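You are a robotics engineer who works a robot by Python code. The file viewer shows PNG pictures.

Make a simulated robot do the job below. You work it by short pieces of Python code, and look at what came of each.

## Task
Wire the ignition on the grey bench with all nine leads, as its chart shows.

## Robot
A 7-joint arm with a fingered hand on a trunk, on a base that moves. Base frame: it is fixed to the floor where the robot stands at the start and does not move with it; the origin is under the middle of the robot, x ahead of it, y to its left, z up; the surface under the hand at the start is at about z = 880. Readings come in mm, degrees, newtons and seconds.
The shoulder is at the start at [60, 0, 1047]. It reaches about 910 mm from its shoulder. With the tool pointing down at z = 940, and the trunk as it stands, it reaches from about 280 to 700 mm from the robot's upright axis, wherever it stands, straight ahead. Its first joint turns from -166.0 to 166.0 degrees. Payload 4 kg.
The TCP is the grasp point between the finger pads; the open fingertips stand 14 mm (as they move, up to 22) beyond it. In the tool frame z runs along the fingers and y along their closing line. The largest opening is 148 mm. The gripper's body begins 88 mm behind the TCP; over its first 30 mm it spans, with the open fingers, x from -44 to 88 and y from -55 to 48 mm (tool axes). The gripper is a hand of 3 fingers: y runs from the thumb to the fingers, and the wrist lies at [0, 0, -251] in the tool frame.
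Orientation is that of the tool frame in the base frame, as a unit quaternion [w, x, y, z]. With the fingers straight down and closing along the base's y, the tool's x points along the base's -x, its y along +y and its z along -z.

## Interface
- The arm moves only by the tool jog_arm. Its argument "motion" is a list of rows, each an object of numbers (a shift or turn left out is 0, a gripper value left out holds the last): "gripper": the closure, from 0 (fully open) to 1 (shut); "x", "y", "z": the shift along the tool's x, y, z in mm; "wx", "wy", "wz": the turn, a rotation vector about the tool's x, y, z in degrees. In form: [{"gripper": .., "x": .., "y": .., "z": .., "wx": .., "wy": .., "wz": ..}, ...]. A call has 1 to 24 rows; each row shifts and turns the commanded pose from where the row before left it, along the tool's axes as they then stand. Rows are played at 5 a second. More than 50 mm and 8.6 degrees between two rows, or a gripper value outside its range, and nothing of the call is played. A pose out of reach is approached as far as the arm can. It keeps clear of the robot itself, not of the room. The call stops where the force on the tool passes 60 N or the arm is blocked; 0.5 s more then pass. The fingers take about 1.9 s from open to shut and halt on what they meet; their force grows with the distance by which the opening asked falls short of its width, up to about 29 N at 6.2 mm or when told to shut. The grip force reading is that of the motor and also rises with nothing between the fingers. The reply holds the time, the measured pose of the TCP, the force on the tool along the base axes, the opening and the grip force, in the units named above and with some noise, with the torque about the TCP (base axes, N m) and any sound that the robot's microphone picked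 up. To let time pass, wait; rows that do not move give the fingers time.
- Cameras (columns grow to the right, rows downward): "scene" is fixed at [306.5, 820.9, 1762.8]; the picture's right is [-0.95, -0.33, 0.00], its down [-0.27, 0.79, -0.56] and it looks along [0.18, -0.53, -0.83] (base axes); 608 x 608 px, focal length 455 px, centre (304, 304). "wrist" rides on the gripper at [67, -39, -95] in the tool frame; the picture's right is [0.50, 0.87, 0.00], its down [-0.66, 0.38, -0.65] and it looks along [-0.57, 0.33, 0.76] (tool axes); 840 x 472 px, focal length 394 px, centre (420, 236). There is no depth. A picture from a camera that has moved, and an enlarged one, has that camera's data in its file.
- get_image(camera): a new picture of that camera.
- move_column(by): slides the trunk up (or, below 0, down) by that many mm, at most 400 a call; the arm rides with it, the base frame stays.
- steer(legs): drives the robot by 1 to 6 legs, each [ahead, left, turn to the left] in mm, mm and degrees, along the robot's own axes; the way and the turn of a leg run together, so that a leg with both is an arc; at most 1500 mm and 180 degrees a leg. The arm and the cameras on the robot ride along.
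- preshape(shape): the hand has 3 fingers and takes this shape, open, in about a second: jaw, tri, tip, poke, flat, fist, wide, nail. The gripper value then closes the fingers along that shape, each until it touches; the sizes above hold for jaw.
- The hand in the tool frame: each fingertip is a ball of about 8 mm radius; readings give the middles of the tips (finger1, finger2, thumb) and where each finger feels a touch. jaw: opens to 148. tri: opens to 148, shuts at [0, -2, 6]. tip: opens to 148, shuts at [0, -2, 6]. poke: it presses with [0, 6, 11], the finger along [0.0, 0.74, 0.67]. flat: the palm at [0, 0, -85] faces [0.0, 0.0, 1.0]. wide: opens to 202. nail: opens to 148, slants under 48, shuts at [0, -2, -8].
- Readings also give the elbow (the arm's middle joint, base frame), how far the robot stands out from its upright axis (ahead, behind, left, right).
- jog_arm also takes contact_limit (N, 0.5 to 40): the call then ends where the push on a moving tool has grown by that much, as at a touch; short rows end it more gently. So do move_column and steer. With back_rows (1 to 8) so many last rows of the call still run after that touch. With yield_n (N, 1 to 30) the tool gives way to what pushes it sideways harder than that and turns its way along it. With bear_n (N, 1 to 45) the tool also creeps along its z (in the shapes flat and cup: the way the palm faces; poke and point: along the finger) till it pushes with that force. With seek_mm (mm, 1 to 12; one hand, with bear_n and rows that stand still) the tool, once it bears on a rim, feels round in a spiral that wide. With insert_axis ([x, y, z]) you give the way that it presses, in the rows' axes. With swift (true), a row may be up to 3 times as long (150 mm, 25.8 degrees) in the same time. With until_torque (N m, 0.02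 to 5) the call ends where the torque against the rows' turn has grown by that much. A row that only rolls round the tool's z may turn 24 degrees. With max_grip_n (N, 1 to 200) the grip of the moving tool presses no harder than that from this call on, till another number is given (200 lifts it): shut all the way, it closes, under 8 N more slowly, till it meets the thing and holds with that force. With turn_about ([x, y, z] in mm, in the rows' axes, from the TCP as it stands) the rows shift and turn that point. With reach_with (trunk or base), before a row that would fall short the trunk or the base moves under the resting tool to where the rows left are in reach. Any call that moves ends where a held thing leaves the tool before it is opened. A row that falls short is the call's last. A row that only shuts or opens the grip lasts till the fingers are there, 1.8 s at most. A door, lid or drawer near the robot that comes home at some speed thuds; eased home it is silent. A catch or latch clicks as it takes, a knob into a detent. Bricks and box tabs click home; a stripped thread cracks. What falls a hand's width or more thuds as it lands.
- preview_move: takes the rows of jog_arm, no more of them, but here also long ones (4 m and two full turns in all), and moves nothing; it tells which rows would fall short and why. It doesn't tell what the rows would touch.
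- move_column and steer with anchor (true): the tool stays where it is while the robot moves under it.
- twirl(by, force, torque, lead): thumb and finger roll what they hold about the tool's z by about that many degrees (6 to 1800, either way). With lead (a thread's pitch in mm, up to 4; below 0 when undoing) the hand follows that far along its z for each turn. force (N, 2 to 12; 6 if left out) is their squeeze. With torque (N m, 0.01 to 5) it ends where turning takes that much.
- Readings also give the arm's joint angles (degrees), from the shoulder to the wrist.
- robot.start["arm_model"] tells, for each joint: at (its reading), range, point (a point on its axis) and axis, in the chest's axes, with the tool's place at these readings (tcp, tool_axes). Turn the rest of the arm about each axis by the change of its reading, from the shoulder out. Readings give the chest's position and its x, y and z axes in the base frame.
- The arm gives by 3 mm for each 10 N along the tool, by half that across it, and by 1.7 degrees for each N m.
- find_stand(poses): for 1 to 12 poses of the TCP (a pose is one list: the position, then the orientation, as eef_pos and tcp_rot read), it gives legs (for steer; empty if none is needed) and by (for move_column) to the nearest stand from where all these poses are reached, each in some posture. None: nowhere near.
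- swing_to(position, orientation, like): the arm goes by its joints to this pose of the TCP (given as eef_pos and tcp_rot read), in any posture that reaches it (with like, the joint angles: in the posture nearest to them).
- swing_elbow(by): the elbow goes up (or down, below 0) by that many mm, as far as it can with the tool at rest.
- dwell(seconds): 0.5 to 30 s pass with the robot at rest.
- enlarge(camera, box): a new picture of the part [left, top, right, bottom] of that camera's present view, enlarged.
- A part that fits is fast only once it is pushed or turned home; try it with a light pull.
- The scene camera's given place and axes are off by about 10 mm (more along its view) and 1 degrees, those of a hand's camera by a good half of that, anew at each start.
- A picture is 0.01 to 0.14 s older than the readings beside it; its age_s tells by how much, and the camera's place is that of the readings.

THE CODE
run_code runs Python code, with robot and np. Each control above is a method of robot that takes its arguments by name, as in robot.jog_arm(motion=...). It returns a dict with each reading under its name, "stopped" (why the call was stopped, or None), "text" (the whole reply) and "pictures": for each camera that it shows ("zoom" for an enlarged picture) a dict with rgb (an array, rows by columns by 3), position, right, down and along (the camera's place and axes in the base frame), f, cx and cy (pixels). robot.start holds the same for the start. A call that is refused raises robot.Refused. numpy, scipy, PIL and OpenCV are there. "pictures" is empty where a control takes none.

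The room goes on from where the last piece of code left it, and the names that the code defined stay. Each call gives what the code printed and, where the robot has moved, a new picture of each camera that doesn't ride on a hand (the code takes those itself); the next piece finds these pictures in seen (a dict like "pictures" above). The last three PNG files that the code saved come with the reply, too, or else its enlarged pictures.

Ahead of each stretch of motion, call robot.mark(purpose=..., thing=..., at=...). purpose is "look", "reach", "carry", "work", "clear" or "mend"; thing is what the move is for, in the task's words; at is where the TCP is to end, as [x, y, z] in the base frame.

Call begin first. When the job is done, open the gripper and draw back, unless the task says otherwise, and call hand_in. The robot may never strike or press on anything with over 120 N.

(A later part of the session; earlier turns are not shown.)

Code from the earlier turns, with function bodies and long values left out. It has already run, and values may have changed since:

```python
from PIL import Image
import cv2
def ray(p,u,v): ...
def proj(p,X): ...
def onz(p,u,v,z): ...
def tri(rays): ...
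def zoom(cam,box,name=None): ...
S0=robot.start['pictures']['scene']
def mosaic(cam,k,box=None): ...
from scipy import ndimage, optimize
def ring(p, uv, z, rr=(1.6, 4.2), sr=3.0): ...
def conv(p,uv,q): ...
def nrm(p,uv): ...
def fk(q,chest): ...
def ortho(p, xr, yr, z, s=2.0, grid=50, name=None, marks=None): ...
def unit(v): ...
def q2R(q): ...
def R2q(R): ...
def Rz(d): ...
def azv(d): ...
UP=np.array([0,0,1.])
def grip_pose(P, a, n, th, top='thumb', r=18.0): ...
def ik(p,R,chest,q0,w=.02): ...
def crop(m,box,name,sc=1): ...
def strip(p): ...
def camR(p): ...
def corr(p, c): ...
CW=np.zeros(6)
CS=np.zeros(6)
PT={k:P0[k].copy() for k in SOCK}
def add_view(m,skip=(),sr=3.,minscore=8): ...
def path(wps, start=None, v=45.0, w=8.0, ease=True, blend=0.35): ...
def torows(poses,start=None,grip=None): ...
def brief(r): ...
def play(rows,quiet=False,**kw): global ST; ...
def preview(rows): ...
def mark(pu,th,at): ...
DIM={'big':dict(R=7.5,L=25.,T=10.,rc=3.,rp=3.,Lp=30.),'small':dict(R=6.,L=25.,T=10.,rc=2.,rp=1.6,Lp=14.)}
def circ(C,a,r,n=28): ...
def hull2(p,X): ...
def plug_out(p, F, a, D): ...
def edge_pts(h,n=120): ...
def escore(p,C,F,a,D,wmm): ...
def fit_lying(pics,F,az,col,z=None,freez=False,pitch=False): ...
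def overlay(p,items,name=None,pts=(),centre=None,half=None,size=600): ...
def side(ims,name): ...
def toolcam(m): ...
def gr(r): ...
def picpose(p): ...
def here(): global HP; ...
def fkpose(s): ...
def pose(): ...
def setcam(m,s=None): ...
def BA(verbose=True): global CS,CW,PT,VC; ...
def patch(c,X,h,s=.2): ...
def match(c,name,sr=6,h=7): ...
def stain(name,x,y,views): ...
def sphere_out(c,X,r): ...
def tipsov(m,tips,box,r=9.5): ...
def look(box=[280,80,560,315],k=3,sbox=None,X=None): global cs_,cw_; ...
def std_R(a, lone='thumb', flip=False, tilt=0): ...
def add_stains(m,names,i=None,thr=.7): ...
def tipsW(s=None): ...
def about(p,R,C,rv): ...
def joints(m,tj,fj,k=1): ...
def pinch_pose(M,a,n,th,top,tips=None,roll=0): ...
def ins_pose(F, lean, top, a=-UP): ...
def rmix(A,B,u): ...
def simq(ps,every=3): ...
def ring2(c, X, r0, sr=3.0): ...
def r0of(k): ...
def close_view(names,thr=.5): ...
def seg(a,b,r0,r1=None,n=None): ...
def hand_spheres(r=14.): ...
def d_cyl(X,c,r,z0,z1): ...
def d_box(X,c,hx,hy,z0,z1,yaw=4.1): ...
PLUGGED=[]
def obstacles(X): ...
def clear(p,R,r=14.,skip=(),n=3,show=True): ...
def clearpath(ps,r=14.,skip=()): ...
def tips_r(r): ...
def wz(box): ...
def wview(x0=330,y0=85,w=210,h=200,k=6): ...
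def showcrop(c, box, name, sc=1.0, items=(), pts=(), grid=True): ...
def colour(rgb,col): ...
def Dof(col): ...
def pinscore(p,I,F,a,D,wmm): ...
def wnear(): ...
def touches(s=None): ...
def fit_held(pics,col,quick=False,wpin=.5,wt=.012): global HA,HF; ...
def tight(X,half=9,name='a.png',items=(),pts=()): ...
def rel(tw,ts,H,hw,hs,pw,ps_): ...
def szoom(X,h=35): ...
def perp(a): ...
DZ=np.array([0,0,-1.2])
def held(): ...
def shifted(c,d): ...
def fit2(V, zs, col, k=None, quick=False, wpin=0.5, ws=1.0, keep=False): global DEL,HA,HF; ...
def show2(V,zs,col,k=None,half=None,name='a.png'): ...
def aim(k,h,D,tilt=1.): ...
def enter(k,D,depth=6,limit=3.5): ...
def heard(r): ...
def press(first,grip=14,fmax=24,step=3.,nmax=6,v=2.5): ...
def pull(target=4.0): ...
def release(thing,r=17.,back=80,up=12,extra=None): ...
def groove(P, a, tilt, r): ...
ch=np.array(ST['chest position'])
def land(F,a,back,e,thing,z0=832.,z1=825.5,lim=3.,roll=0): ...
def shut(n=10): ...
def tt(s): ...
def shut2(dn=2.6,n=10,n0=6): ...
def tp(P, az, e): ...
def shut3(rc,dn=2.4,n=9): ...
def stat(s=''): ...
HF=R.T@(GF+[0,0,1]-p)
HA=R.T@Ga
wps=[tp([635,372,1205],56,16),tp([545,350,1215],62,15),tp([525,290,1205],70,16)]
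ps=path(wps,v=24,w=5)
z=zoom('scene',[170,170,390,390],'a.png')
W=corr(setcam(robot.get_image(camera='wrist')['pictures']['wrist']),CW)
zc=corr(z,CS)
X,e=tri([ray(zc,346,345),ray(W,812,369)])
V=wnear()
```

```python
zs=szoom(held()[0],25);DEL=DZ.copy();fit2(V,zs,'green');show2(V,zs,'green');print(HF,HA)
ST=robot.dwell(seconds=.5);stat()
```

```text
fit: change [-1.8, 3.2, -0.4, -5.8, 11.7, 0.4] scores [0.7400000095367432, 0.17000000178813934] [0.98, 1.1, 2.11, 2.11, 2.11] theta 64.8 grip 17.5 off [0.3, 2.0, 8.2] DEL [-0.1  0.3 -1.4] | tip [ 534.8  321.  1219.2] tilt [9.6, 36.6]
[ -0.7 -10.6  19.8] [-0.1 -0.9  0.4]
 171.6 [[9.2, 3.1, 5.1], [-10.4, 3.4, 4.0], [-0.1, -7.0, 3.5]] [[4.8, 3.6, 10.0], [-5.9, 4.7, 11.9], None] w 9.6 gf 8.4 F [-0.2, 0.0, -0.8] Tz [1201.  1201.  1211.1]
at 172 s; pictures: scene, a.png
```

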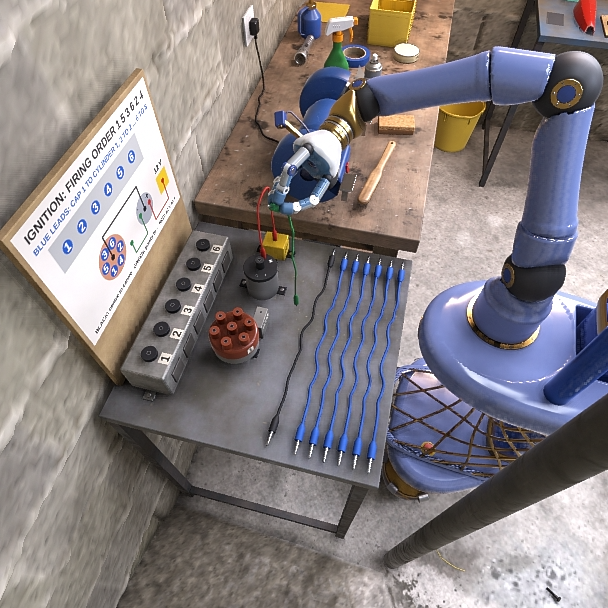

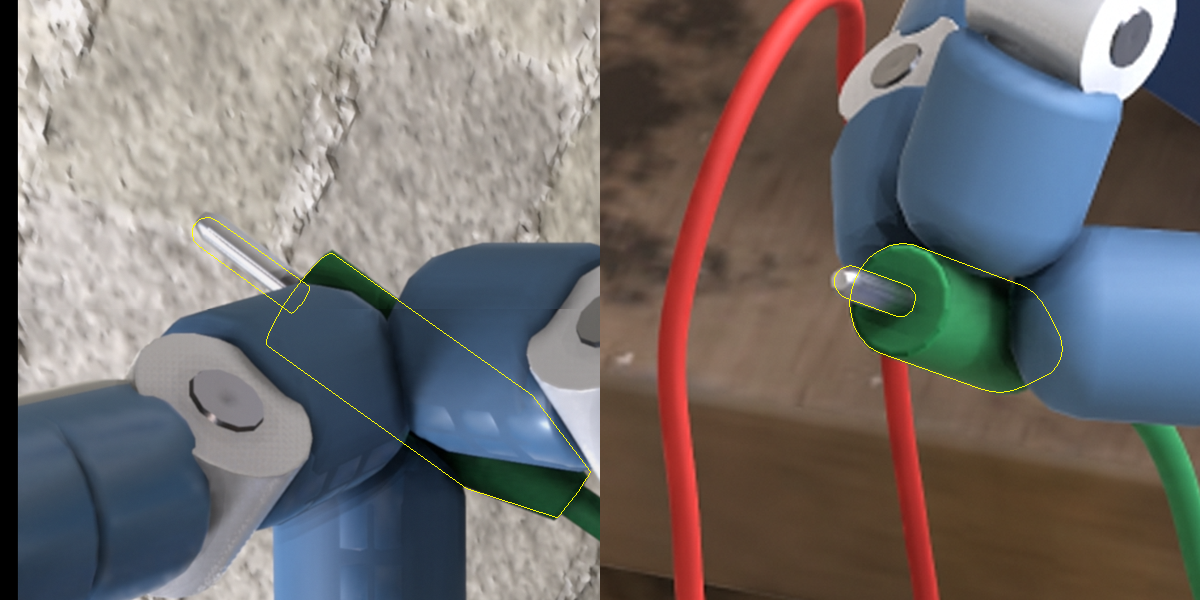

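```python
wps=[tp([524,215,1178],74,20),tp([522,215,1140],76,23),tp([517,290,1070],80,30),tp([509,405,960],85,42),tp([502,495,875],88,55),tp([500,535,843],88,60)]
ps=path(wps,v=32,w=6);mark('carry','green lead',ps[-1][0]);r=play(torows(ps),quiet=True);stat()
z=zoom('scene',[190,220,410,440],'a.png')
```

```text
176.3 [[9.2, 3.1, 3.9], [-10.4, 3.4, 4.0], [-0.1, -7.0, 3.5]] [[5.4, 4.0, 9.6], [-4.6, 3.7, 9.2], None] w 9.7 gf 9.1 F [0.2, 0.3, -0.4] Tz [837.1 836.9 842.4]
at 176 s; pictures: scene, a.png
```

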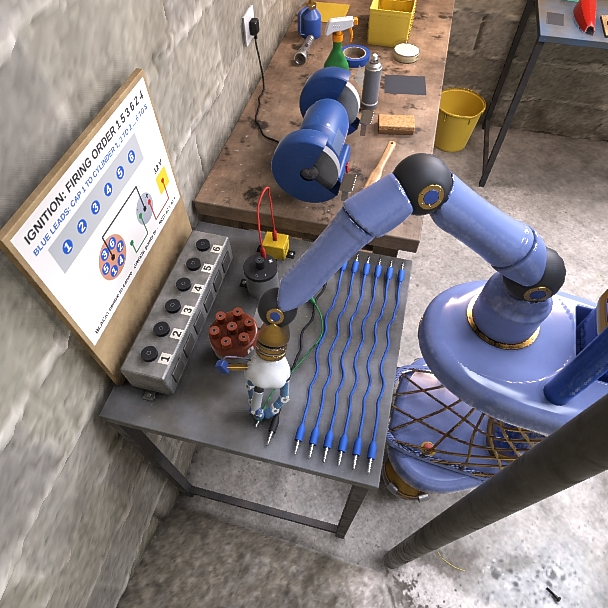

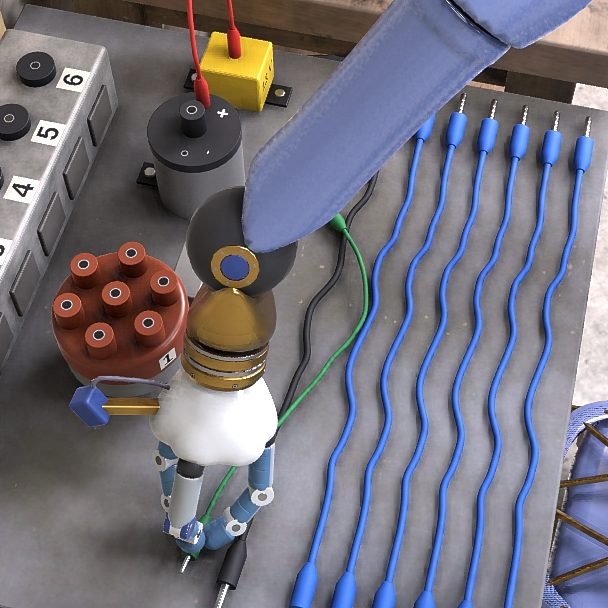

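```python
p,R=pose();F,a=held();Ga=azv(np.degrees(np.arctan2(a[1],a[0])));GF=np.array([F[0],F[1],826.]);print(GF,Ga)
M=GF-Ga*21;M[2]=841
g=pinch_pose(M,Ga,UP,44,'thumb',tips_r(16))
ps=[(p+[0,0,-2],R),(p+[0,0,-2],R),(p+[0,0,1],R)]+path([g],start=(p+[0,0,1],R),v=8,w=5);clearpath(ps,16)
mark('reach','green lead',g[0])
rows=torows(ps,grip=gr(16));rows[0].pop('gripper')
r=play(rows,quiet=True);stat()
V=wnear();zs=szoom(GF,30)
F,a=fit_lying([V,zs],GF,np.degrees(np.arctan2(Ga[1],Ga[0])),'green',z=826.,freez=True)
side([overlay(V,[(F,a,DIM['small'])],centre=F-a*10,half=35),overlay(zs,[(F,a,DIM['small'])],centre=F-a*10,half=35)],'a.png')
```

```text
[499.3 552.8 826. ] [-0.  1.  0.]
clearance [36, 36, 36, 34, 29, 24, 21, 20]
[(19.7, 'cap', 'f1-palm'), (25.7, 'tcap1', 'f1-palm'), (36.8, 'tcap5', 'cam')]
 178.8 [[13.0, 8.0, 6.2], [-14.6, 8.4, 5.6], [0.1, -15.7, 6.5]] [None, None, None] w 16.4 gf 0.1 F [0.1, 0.7, 0.3] Tz [840.8 840.9 857.6]  
green face [499.3 554.2 825.8] az 77.7 pitch 0.0 score 0.45
at 179 s; pictures: scene, a.png
```

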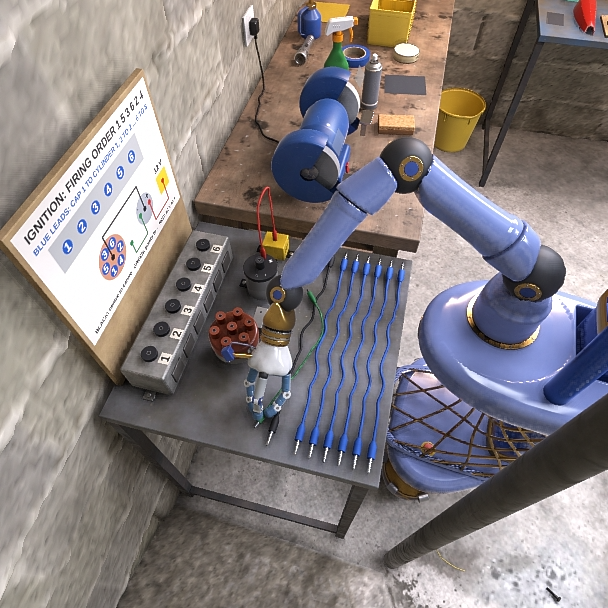

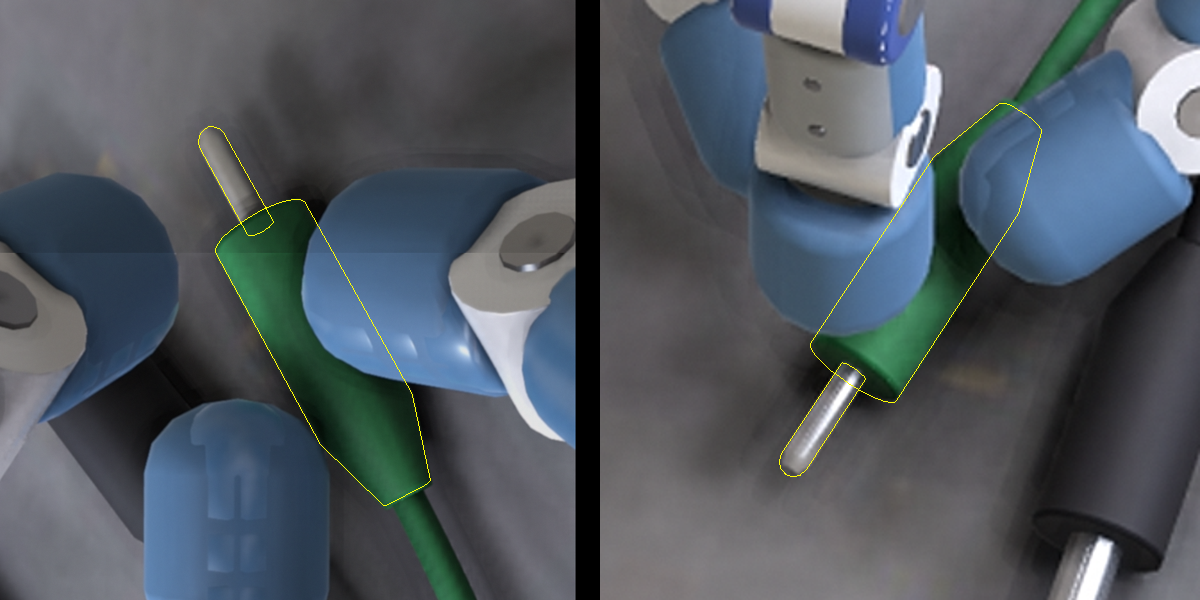

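```python
GF=np.array([499.5,554.2,826.]);Ga=azv(77.7);ex=azv(77.7-90)
def PP(M,z,az,e,r=16): return pinch_pose(np.r_[M[:2],z],azv(az),UP,e,'thumb',tips_r(r))
M=GF-Ga*21
wps=[PP(M,838,80,56),PP(M,833.3,78,60),PP(M+ex*12,832.5,77,58),PP(M+ex*23,832,76,50),PP(M+ex*21,835,75,44)]
ps=path(wps,v=6,w=5);clearpath(ps,16)
mark('reach','green lead',ps[-1][0])
r=play(torows(ps),quiet=True,contact_limit=4);stat()
V=wnear();zs=szoom(GF+ex*20,30)
F,a=fit_lying([V,zs],GF+ex*21,72,'green',z=826.,freez=True)
side([overlay(V,[(F,a,DIM['small'])],centre=F-a*10,half=45),overlay(zs,[(F,a,DIM['small'])],centre=F-a*10,half=45)],'a.png')
```

```text
clearance [23, 31, 38, 45, 47, 41, 35, 27, 22, 21, 20]
[(19.8, 'tcap5', 'cam'), (23.4, 'cap', 'f1-palm'), (24.9, 'tcap1', 'cam')]
 181.5 [[13.0, 8.0, 6.2], [-12.4, 8.6, 6.0], [0.1, -15.7, 6.5]] [None, None, None] w 16.1 gf 0.0 F [-0.2, -0.1, -0.3] Tz [835.6 835.3 852.5]  
green face [525.  548.3 825.3] az 59.4 pitch 0.0 score 0.42
at 182 s; pictures: scene, a.png
```

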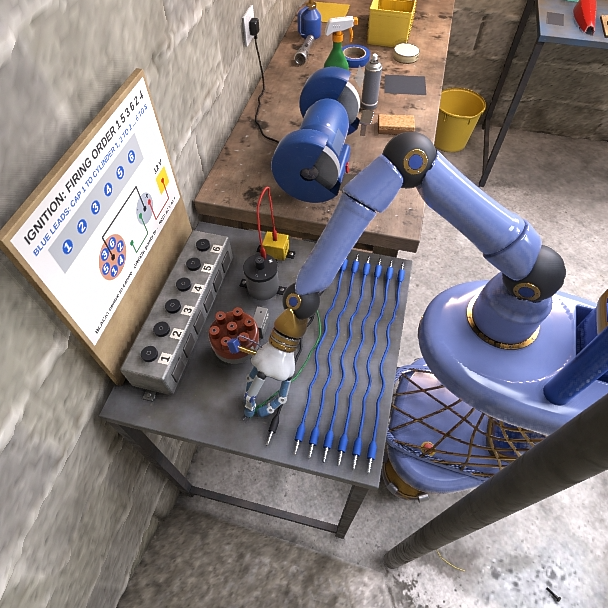

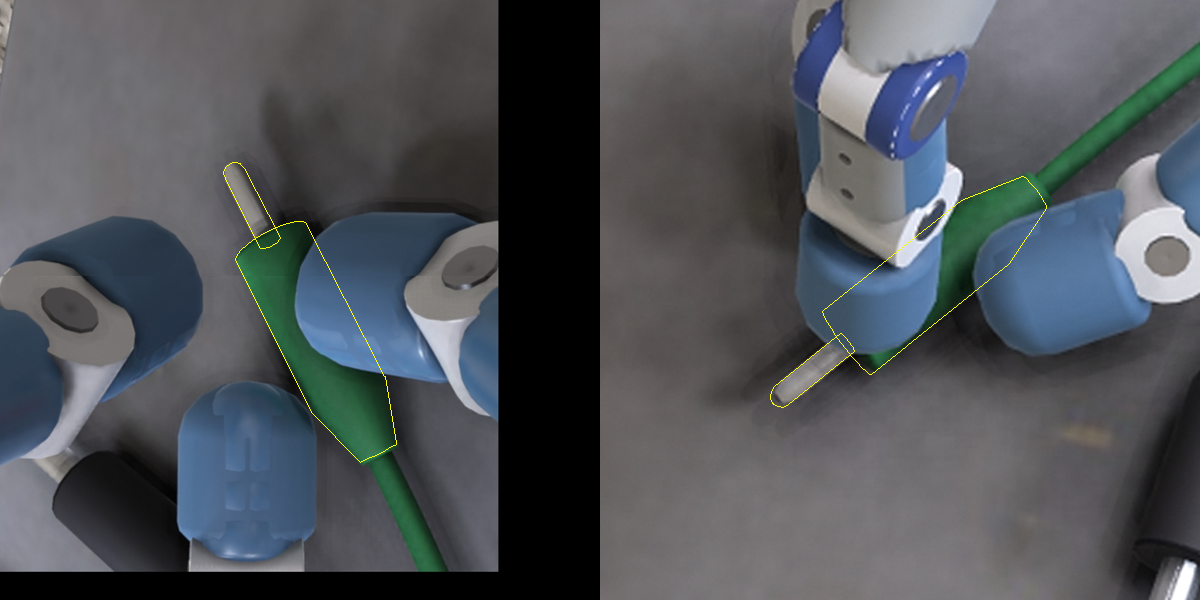

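```python
F1,a1=fit_lying([V],F,59.4,'green',z=826.)
GF=(F+F1)/2;GF[2]=826;Ga=a1
land(GF,Ga,20.5,44,'green lead',z0=832)
shut3(11.5)
p,R=pose();HF=R.T@(GF+[0,0,1]-p);HA=R.T@Ga
q=np.array(ST['joint angles']);print(q)
for lean in(150,160,170):
    g=ins_pose(PT['minus'],lean,'thumb');print(lean,g[0]);clear(*g,12.,n=4)
```

```text
green face [525.4 547.8 826. ] az 59.2 pitch 0.0 score 0.62
landed stopped in row 14: the force on the tool changed by as much as was asked; the commanded pose now lies on the row's line, as far along as the tool got tips [[528.0, 523.0, 829.8], [502.9, 536.4, 828.7], [524.1, 544.1, 845.6]] F [0.7, -0.2, 2.8] touch [[9.9, 9.6, 15.2], [-9.2, 10.6, 13.9], None]
shut 186.0 [[10.6, 2.5, 3.8], [-11.7, 3.1, 4.2], [0.4, -8.0, 2.0]] [[5.4, 4.5, 5.1], [-6.3, 3.9, 3.8], [0.3, -3.1, 6.2]] w 13.5 gf 8.8 F [0.5, 0.0, -0.1] Tz [831.3 830.7 840.2]  
[ 11.7  55.6  52.  112.1  36.8 -12.9  92.8]
150 [609.  253.8 924. ]
[(-0.2, 'coil', 'thumb-tip'), (2.0, 'coiltower', 'f2-tip'), (27.8, 'plug plus', 'f2-tip'), (27.9, 'tcap4', 'cam')]
160 [607.9 252.6 924. ]
[(-0.5, 'coiltower', 'f2-tip'), (-0.2, 'coil', 'thumb-tip'), (24.4, 'plug plus', 'f2-tip'), (39.6, 'tcap4', 'cam')]
170 [607.1 251.2 924. ]
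[(-2.5, 'coiltower', 'f2-tip'), (-0.2, 'coil', 'thumb-tip'), (21.4, 'plug plus', 'f2-mid'), (56.7, 'tcap4', 'cam')]
at 186 s; pictures: scene
```

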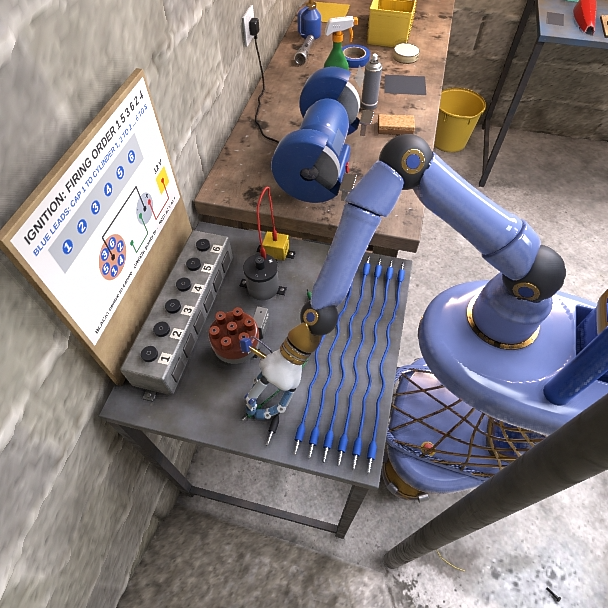

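```python
D=Dof('green');p,R=pose()
hov=ins_pose(PT['minus']+[0,0,D['Lp']+12],153,'thumb')
wps=[(p+[-2,-6,35],R),(np.array([515,470,940.]),rmix(R,hov[1],.25)),(np.array([545,360,990.]),rmix(R,hov[1],.6)),(hov[0]+[-12,14,28],rmix(R,hov[1],.95)),hov]
ps=path(wps,v=28,w=7.5);clearpath(ps,12.);simq(ps,3);rows=torows(ps);preview(rows);print(len(rows))
```

```text
clearance [18, 32, 23, 22, 26, 30, 31, 33, 37, 44, 49, 51, 54, 58, 65, 71, 58, 42, 24, 17]
[(16.8, 'coiltower', 'f2-tip'), (25.8, 'coil', 'thumb-tip'), (34.5, 'plug plus', 'f2-tip')]
[516.6 527.8 849.2] [ 12.  53.  52. 113.  38. -11.  93.] 0.0 elbow [ 330.6  141.2 1232. ] wrist [ 424.6  372.1 1023.3] cam [553.3 457.8 943. ]
[515.2 495.9 906.9] [ -6.  31.  26. 110.  34.  11. 100.] 0.0 elbow [ 247.1  207.7 1319.1] wrist [ 435.   366.6 1106.5] cam [ 554.7  454.2 1015.2]
[520.3 451.2 948.1] [-19.  23.   9. 105.  13.  28. 107.] 0.0 elbow [ 203.9  231.4 1342.1] wrist [ 445.8  367.8 1172.9] cam [ 554.7  451.7 1065.8]
[535.4 395.3 973.9] [-23.  21.   3. 101.  -4.  38. 103.] 0.0 elbow [ 190.3  233.4 1348.4] wrist [ 454.1  363.  1209.2] cam [ 554.9  436.6 1087.7]
[555.2 342.8 986.6] [-25.  20.  -1. 100. -20.  41.  96.] 0.0 elbow [ 185.7  236.4 1350. ] wrist [ 455.5  359.4 1216.3] cam [ 552.3  417.6 1083.7]
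[581.1 295.3 981.6] [-29.  22.  -6. 104. -38.  37.  93.] 0.0 elbow [ 189.2  244.9 1346.4] wrist [ 454.   351.6 1190.6] cam [ 551.5  391.3 1051.8]
[605.7 256.8 956.8] [-34.  26. -14. 108. -59.  29.  99.] 0.0 elbow [ 202.3  263.1 1334.7] wrist [ 452.9  334.6 1140.1] cam [ 554.2  359.2 1000.5]
[608.6 253.4 950. ] [-34.  27. -16. 109. -62.  28. 101.] 0.0 elbow [ 205.9  267.5 1331.4] wrist [ 453.5  332.5 1130.8] cam [555.3 355.8 991.3]
preview: every row is in reach
fingertips at the last pose, as now bent (base frame): [[617.0, 262.0, 950.0], [607.0, 242.0, 950.0], [604.0, 256.0, 944.0]]
20
at 186 s; pictures: scene
```

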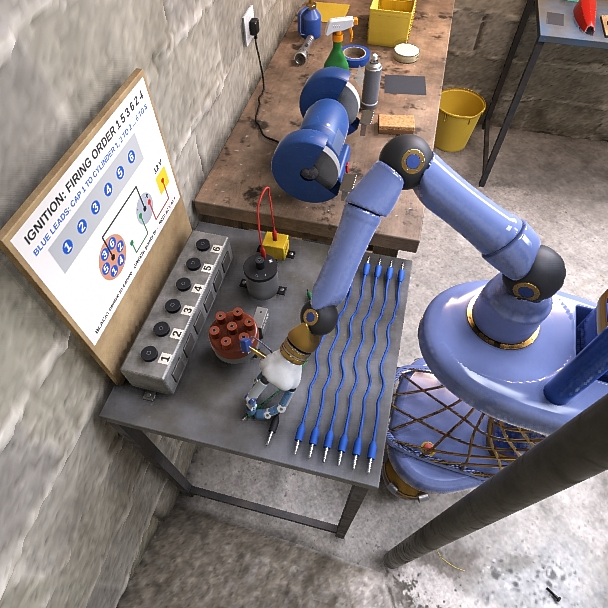

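```python
mark('carry','green lead',hov[0]);r=play(rows,quiet=True);stat()
V=wnear();zs=szoom(held()[0],25);fit2(V,zs,'green','minus');show2(V,zs,'green','minus')
z=zoom('scene',[190,190,390,390],'b.png')
```

```text
190.5 [[10.3, 2.2, 4.3], [-10.1, 1.8, 3.0], [0.4, -8.0, 2.0]] [[4.2, 2.7, 5.4], [-5.0, 3.4, 4.2], None] w 13.6 gf 9.6 F [-0.1, 0.6, -0.5] Tz [948.9 949.6 943.5]  
minus ring 0.92 [ 1.1 -0.3  0. ]
fit: change [2.0, 1.5, 1.8, 1.5, -3.7, -0.1] scores [0.8299999833106995, 0.3700000047683716] [1.28, 1.36, 1.3, 1.36, 1.36] theta 47.6 grip 20.0 off [-0.6, 4.7, 4.5] DEL [-0.9 -0.1 -1.5] | tip [-1.   4.8  9.3] tilt [-2.3, 3.2]
at 190 s; pictures: scene, a.png, b.png
```

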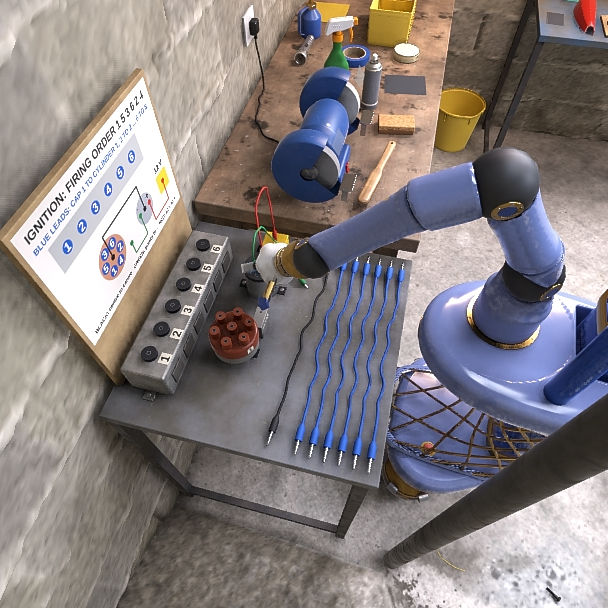

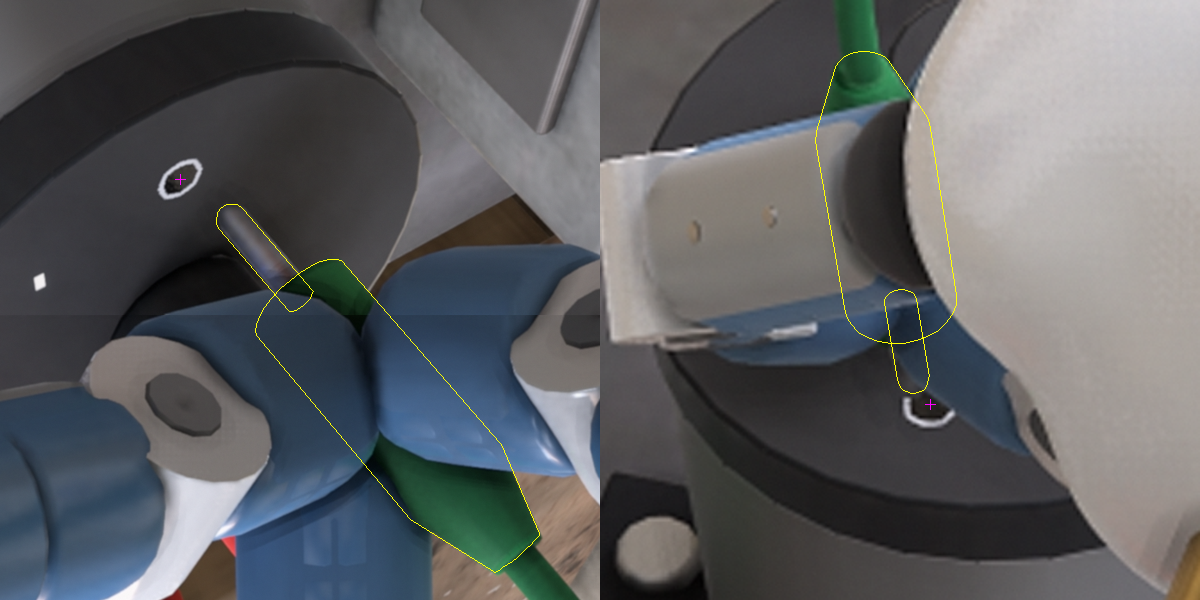

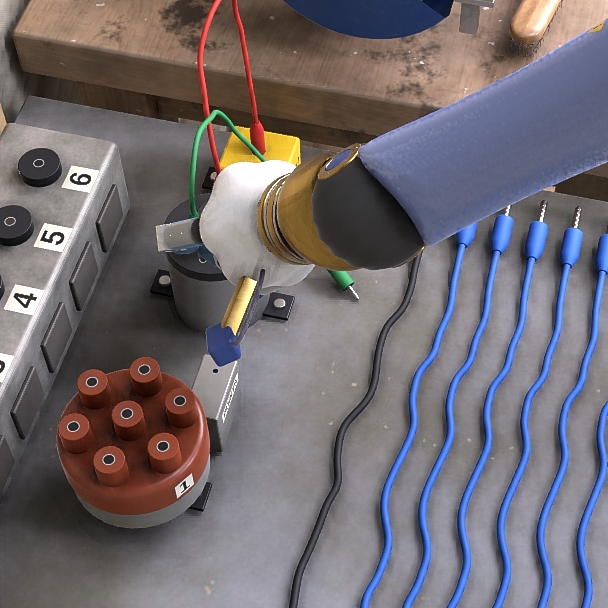

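```python
k='minus';g=aim(k,3,D);clear(*g,12.)
mark('carry','green lead',g[0]);r=play(torows(path([g],v=5,w=3.5)),quiet=True);stat()
V=wnear();zs=szoom(held()[0],25);fit2(V,zs,'green',k,quick=True,keep=True);show2(V,zs,'green',k)
```

```text
[(12.1, 'coiltower', 'f2-tip'), (19.2, 'coil', 'thumb-tip'), (32.8, 'plug plus', 'f2-tip')]
 191.2 [[10.3, 2.2, 4.3], [-10.1, 1.8, 3.0], [0.4, -8.0, 2.0]] [[4.4, 3.2, 4.4], [-4.7, 3.8, 6.2], None] w 13.6 gf 9.2 F [0.4, -0.1, 0.6] Tz [942.4 943.7 936.8]  
minus ring 0.92 [-0.4  0.5  0. ]
fit: change [-0.1, 0.2, 0.1, -0.5, 0.5, 0.2] scores [0.8299999833106995, 0.6899999976158142] [1.55] theta 47.1 grip 19.7 off [-0.6, 4.5, 4.9] DEL [-0.6 -0.3 -1.3] | tip [ 0.6 -1.2  3.4] tilt [-0.2, -0.8]
at 191 s; pictures: scene, a.png
```

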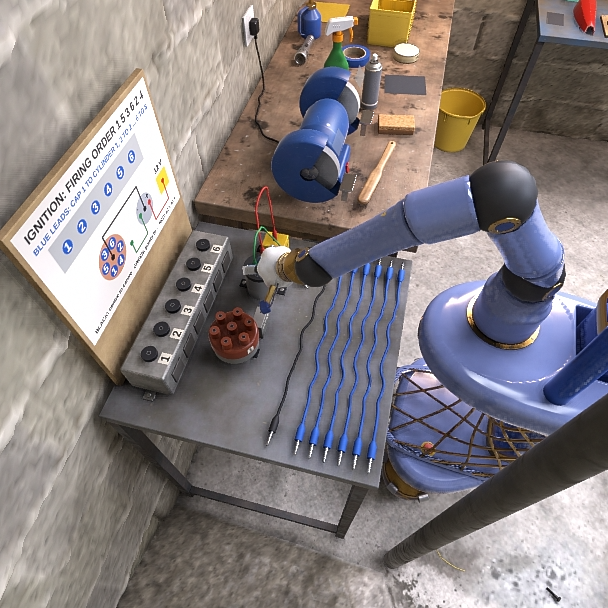

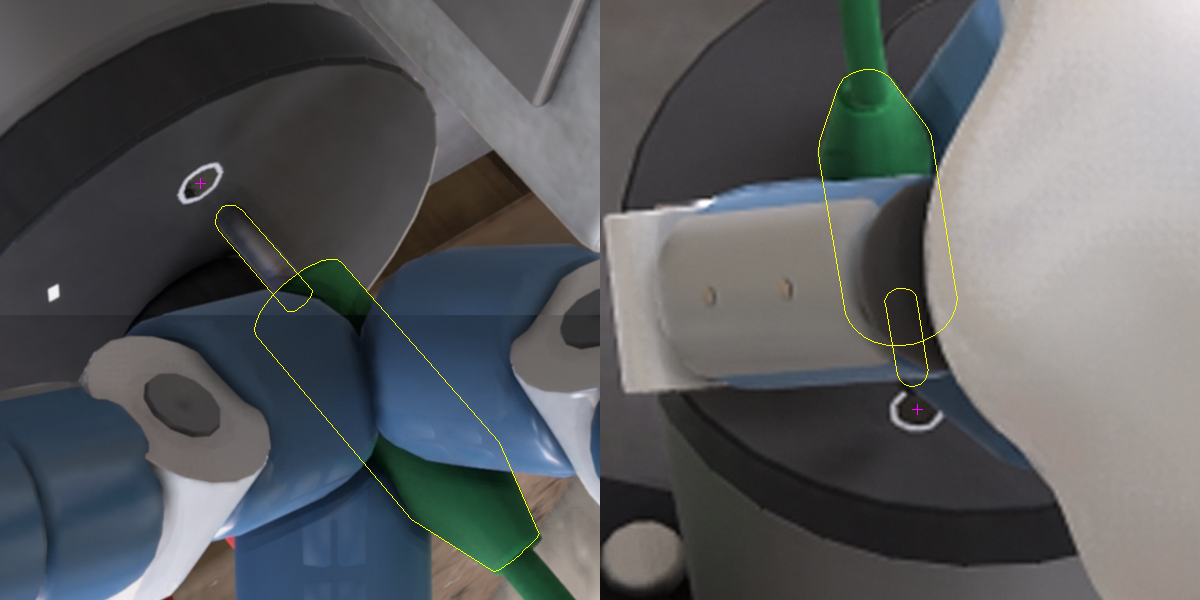

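```python
mark('work','green lead',aim(k,-14,D,0.)[0]);t=enter(k,D)
V=wnear();zs=szoom(held()[0],25);show2(V,zs,'green',k)
```

```text
t 192.8 pos [606.6, 251.7, 934.4] q [0.349, 0.776, 0.488, 0.197] F [-0.3, -0.9, 3.1] M [-0.01, 0.0, 0.01] w 13.6 gf 9.3 stop None
  tips [[10.6, 3.2, 4.5], [-10.1, 1.8, 3.0], [0.4, -8.0, 2.0]] J [-48.2, 31.9, -31.2, 110.8, -64.1, 22.9, 107.5]
  > touch: [[3.4, 2.5, 4.7], [-5.5, 3.0, 5.1], -]
  > joints allow a turn about the tool's z of: [180.0, -290.0]
tip from hole [ 0.2 -0.7 -5.5]
at 193 s; pictures: scene, a.png
```

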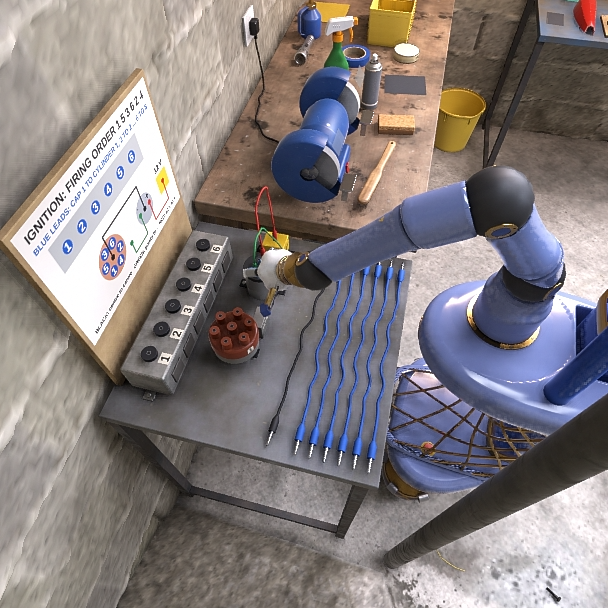

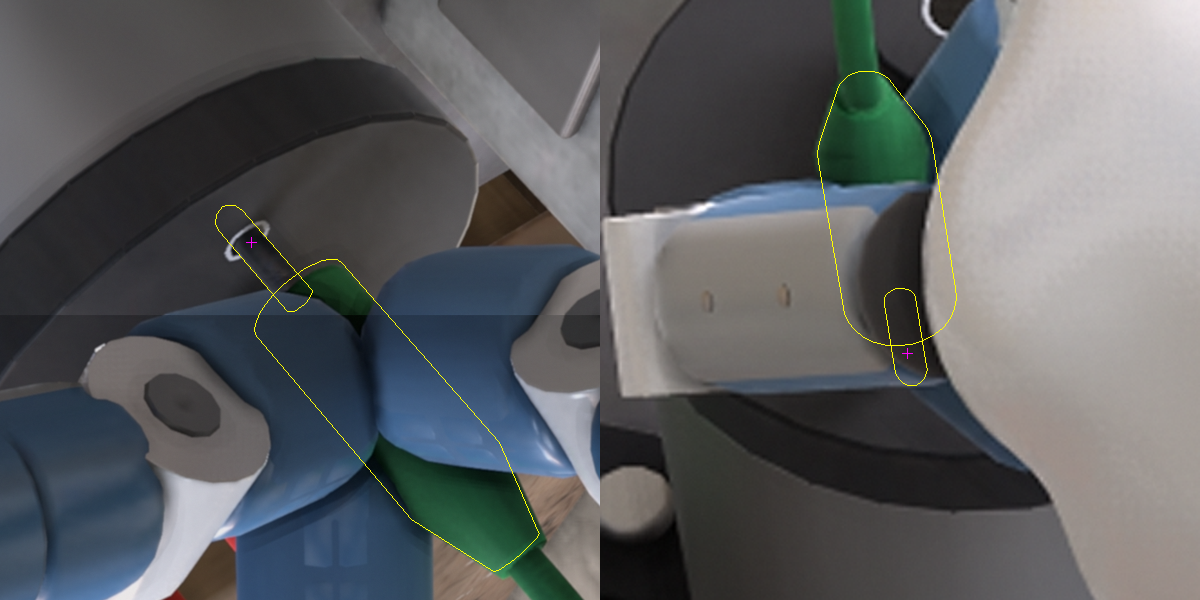

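```python
ok=press(14);stat()
if ok: pull();stat()
V=wnear();Image.fromarray(V['rgb']).resize((540,607)).save('a.png')
```

```text
down 12.5 F [-1.6, -0.4, 8.3] gf 14.2 heard: snap 
 194.5 [[10.1, 2.5, 3.5], [-10.1, 1.8, 3.0], [0.1, -4.5, 1.3]] [[3.9, 2.9, 5.3], [-4.9, 4.7, 6.8], None] w 13.2 gf 14.2 F [-1.6, -0.4, 8.3] Tz [921.8 922.3 918.4]  heard: snap
  pull: up 4.4 F [-0.5, -2.5, -4.7] [-0.92, -1.85, -4.5]  
 195.7 [[8.5, 1.5, 3.1], [-10.2, 1.4, 3.5], [-0.4, -7.4, 1.5]] [[4.3, 1.0, 3.4], [-5.9, 3.3, 8.2], None] w 12.9 gf 14.0 F [-0.5, -2.5, -4.7] Tz [925.7 926.1 920.6]
at 196 s; pictures: scene, a.png
```

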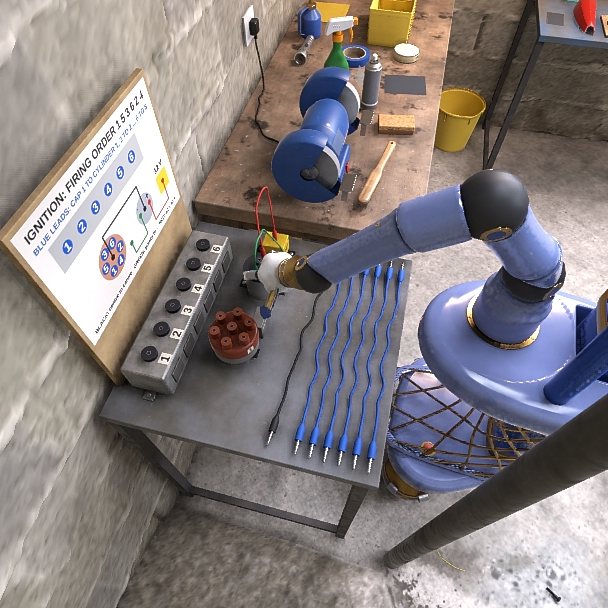

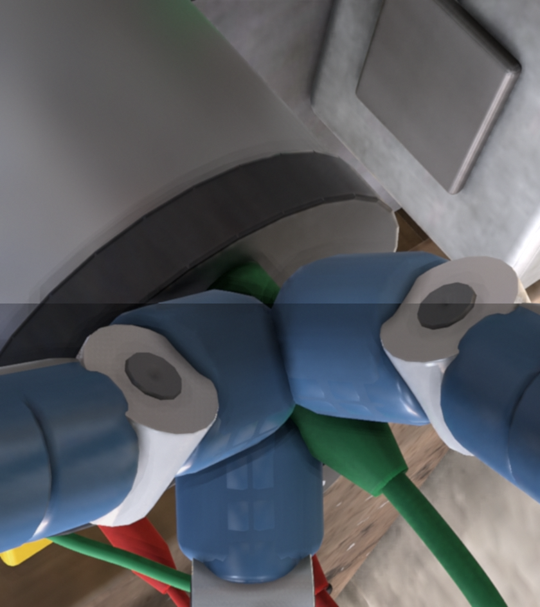

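```python
PLUGGED.append('minus')
z=corr(zoom('scene',[235,215,345,325],'a.png'),CS)
ortho(z,(440,640),(90,300),826,s=3.5,name='b.png',grid=20);
```

```text
at 196 s; pictures: a.png, b.png
```

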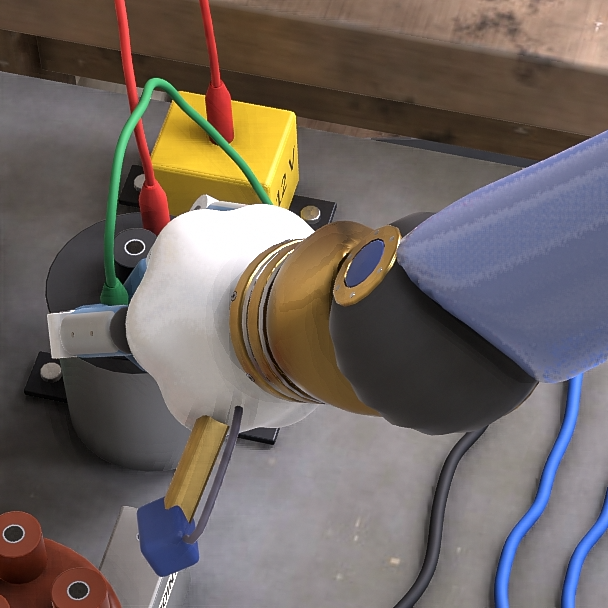

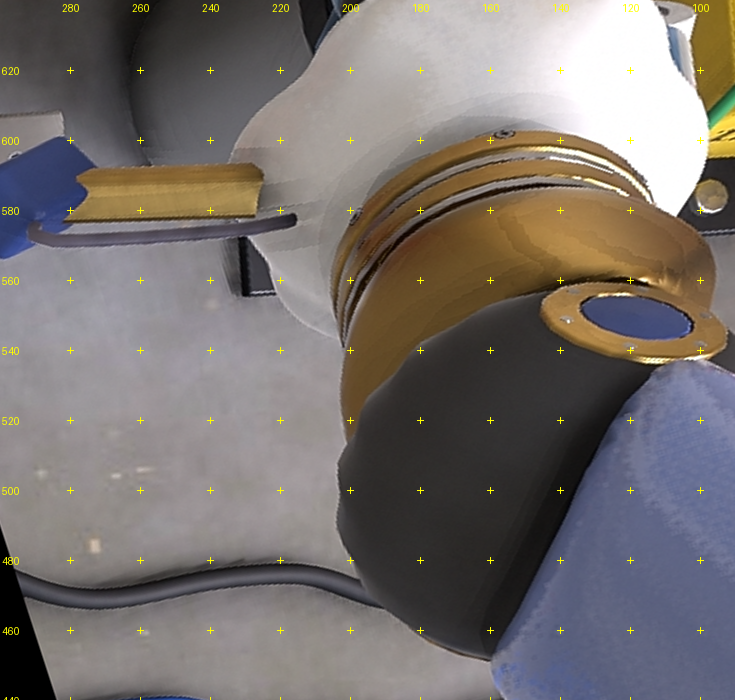

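```python
S=corr(S0,CS);sc=200/608
tip=onz(S,190+357*sc,190+300*sc,821.5);print('tip',tip)
for zz in(826,832,838): print(zz,onz(S,190+347*sc,190+287*sc,zz),onz(S,190+333*sc,190+272*sc,zz+(zz-826)*1.6))
for zz in(980,1010,1040):print('apex',onz(S,235+157*110/608,215+82*110/608,zz))
p,R=pose()
def LP(P,lean,e):  # thumb-under pose (as when plugging in): wrist towards azimuth lean, e below the horizontal
    z=-azv(lean)*np.cos(np.radians(e))-UP*np.sin(np.radians(e));y=unit(UP-z*z[2]);return np.array(P,float),np.stack([np.cross(y,z),y,z],1)
print(np.abs(LP(p,153,44)[1]-R).max())
g=LP([515,225,935],200,62);ps=path([(p+[0,0,12]-R[:,2]*55,R),g],v=30);clearpath(ps,17);simq(ps)
```

```text
tip [508.4 190.2 821.5]
826 [519.5 183.1 826. ] [535.6 171.9 826. ]
832 [518.1 187.3 832. ] [531.6 182.9 841.6]
838 [516.7 191.5 838. ] [527.7 194.  857.2]
apex [621.7 170.8 980. ]
apex [ 609.4  196.4 1010. ]
apex [ 597.   221.9 1040. ]
0.036256361469426686
clearance [5, 27, 43, 44, 48, 50, 47, 46, 47, 48]
[(5.1, 'plug minus', 'f2-tip'), (11.2, 'coil', 'thumb-tip'), (12.3, 'coiltower', 'f2-tip')]
[599.4 256.3 938.5] [-48.  31. -30. 112. -66.  24. 109.] 0.0 elbow [ 194.7  308.4 1321.7] wrist [ 437.3  345.  1108.4] cam [544.2 360.6 971.7]
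[560.  261.4 967.5] [-47.  18. -27. 120. -64.  22.  95.] 0.0 elbow [ 154.9  260.3 1357.4] wrist [ 398.2  320.3 1150.2] cam [ 490.5  354.6 1006.5]
[533.  239.6 948. ] [ -5.  12.   5. 126. -34.  11.  36.] 0.0 elbow [ 153.2  185.1 1370.1] wrist [ 393.1  235.1 1156.3] cam [ 441.6  300.6 1002.4]
[515. 225. 935.] [ 36.  16.  43. 125. -11.  16.  -7.] 0.0 elbow [ 161.6  120.8 1363.4] wrist [ 404.3  184.7 1156.6] cam [ 417.8  260.9 1000.6]
at 196 s; pictures: none, as the robot has not moved
```

```python
g=LP([497,200,925],205,70)
r=release('green lead',r=16.5,back=70,extra=[g]);stat()
W=corr(setcam(mosaic('wrist',2)),CW);Image.fromarray(W['rgb']).resize((1260,708)).save('b.png')
z=corr(zoom('scene',[235,215,345,325],'a.png'),CS)
```

```text
t 198.6 pos [496.2, 201.3, 924.8] q [0.095, 0.528, 0.83, 0.151] F [0.1, 0.4, -0.4] M [0.03, 0.02, -0.01] w 16.4 gf 0.1 stop None
  tips [[13.8, 7.9, 5.8], [-13.9, 8.4, 5.9], [0.1, -15.8, 5.3]] J [31.2, 16.4, 34.0, 121.8, -1.4, 25.7, -23.7]
  > joints allow a turn about the tool's z of: [250.0, -200.0]
 198.6 [[13.8, 7.9, 5.8], [-13.9, 8.4, 5.9], [0.1, -15.8, 5.3]] [None, None, None] w 16.4 gf 0.1 F [0.1, 0.4, -0.4] Tz [922.6 922.7 914.8]
at 199 s; pictures: scene, b.png, a.png
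```

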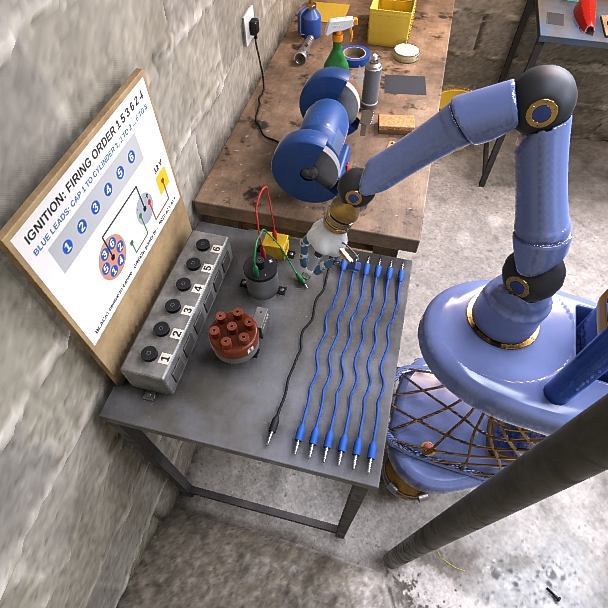

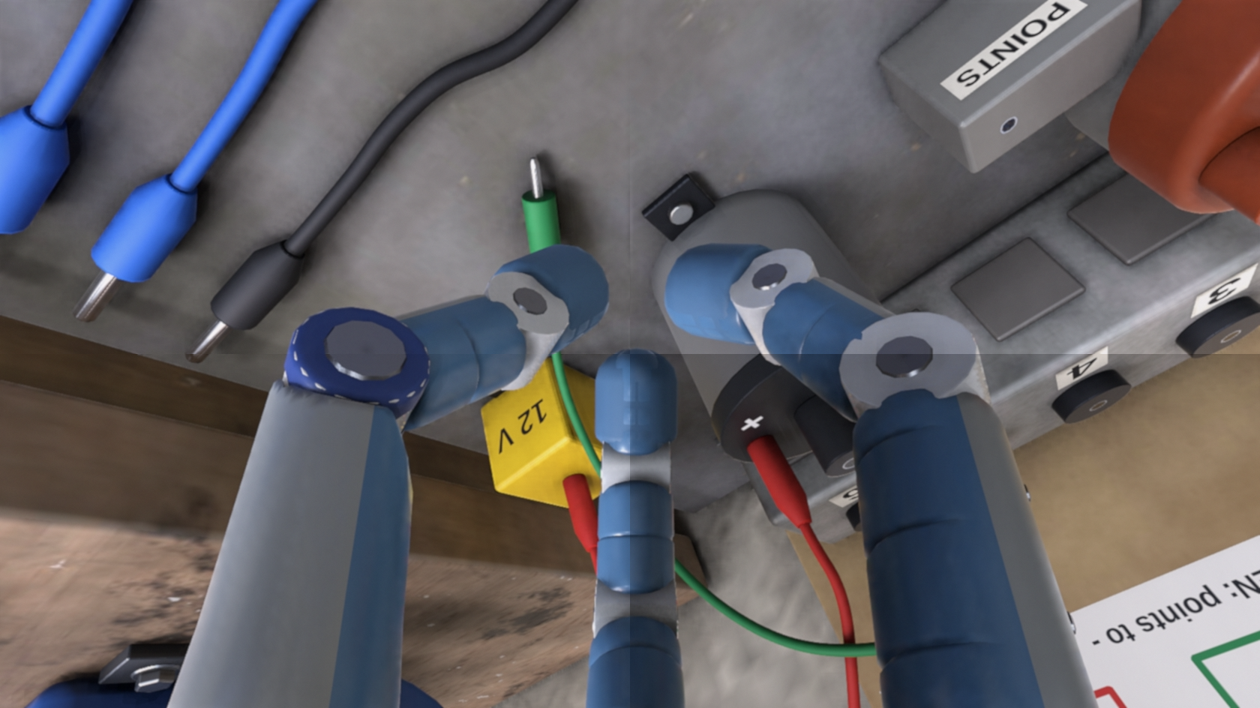

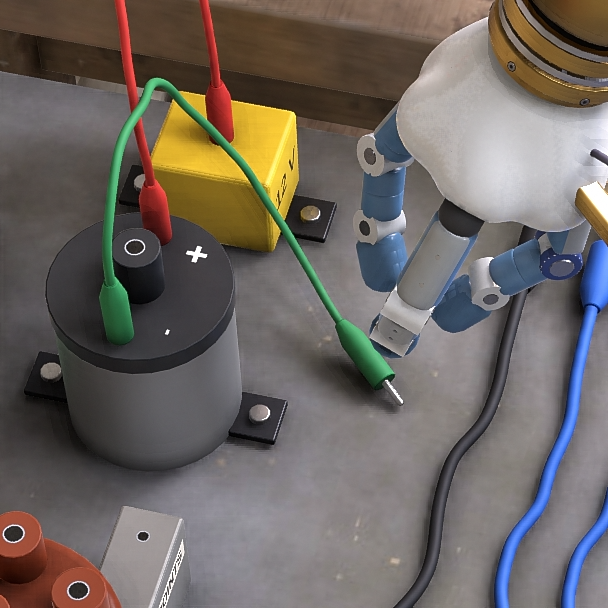

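```python
s=1680/1260
tip,e=tri([ray(W,535*s,157*s),ray(z,402,404)]);print('tip',tip,e)
fc,e=tri([ray(W,539*s,200*s),ray(z,384,379)]);print('face',fc,e)
u=proj(W,fc);zw=wz([u[0]/2-70,u[1]/2-30,u[0]/2+70,u[1]/2+49]);zs=szoom(fc,16)
def fit_free(pics,F,a,col,wpin=.5):
    D=Dof(col);Cs=[colour(q['rgb'],col) for q in pics];Is=[cv2.GaussianBlur(q['rgb'],(0,0),1.).astype(np.float32) for q in pics]
    e1=unit(np.cross(a,[0,0,1.]));e2=np.cross(a,e1);F0=np.array(F,float);a0=np.array(a,float)
    get=lambda x:(F0+x[:3],unit(a0+np.radians(x[3])*e1+np.radians(x[4])*e2))
    x=np.zeros(5)
    for w in(3,1.5,.7,.7):
        s=optimize.minimize(lambda x:-sum(escore(q,C,*get(x),D,w)*2+wpin*pinscore(q,I,*get(x),D,min(w,D['rp']*.6)) for q,C,I in zip(pics,Cs,Is)),x,method='Nelder-Mead',options=dict(initial_simplex=np.r_[[x],x+np.diag([.6,.6,.6,3,3])*w],xatol=.03,fatol=1e-4,maxfev=500));x=s.x
    F,a=get(x);print(col,'face',F,'az',round(np.degrees(np.arctan2(a[1],a[0])),1),'pitch',round(np.degrees(np.arcsin(a[2])),1),'score',round(-s.fun/len(pics),2),'tip',F+a*D['Lp']);return F,a
F,a=fit_free([zw,zs],fc,unit(tip-fc),'green')
side([overlay(q,[(F,a,D)],centre=F-a*10,half=32) for q in(zw,zs)],'a.png')
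# cable points by the two views
def cable3d(c1,pts1,c2,poly2):
    poly2=np.array(poly2,float);P2=np.concatenate([np.linspace(poly2[i],poly2[i+1],20) for i in range(len(poly2)-1)]);out=[]
    for u in pts1:
        r1=ray(c1,*u);best=min((tri([r1,ray(c2,*v)]) for v in P2),key=lambda t:t[1][0]);out.append(best[0]);print(best[0],round(best[1][0],1))
    return np.array(out)
CG=cable3d(W,[(556*s,360*s),(570*s,410*s),(598*s,468*s),(680*s,570*s),(760*s,630*s),(870*s,651*s)],z,[(340,322),(315,280),(285,230),(250,175),(200,120),(160,82),(145,95)])
```

```text
tip [508.2 188.6 822.2] [0.14113396356767927, 0.1411339635676349]
face [520.  179.5 825.6] [0.5566337670115411, 0.5566337670115389]
green face [519.5 180.1 824.3] az 143.9 pitch -10.9 score 1.66 tip [508.4 188.2 821.7]
[575.3 136.8 844.9] 0.1
[591.5 127.3 859.6] 0.3
[607.6 123.8 882.7] 0.1
[632.8 133.5 930.8] 0.0
[626.5 158.2 965.5] 0.1
[584.5 199.2 988.5] 0.1
at 199 s; pictures: a.png
```

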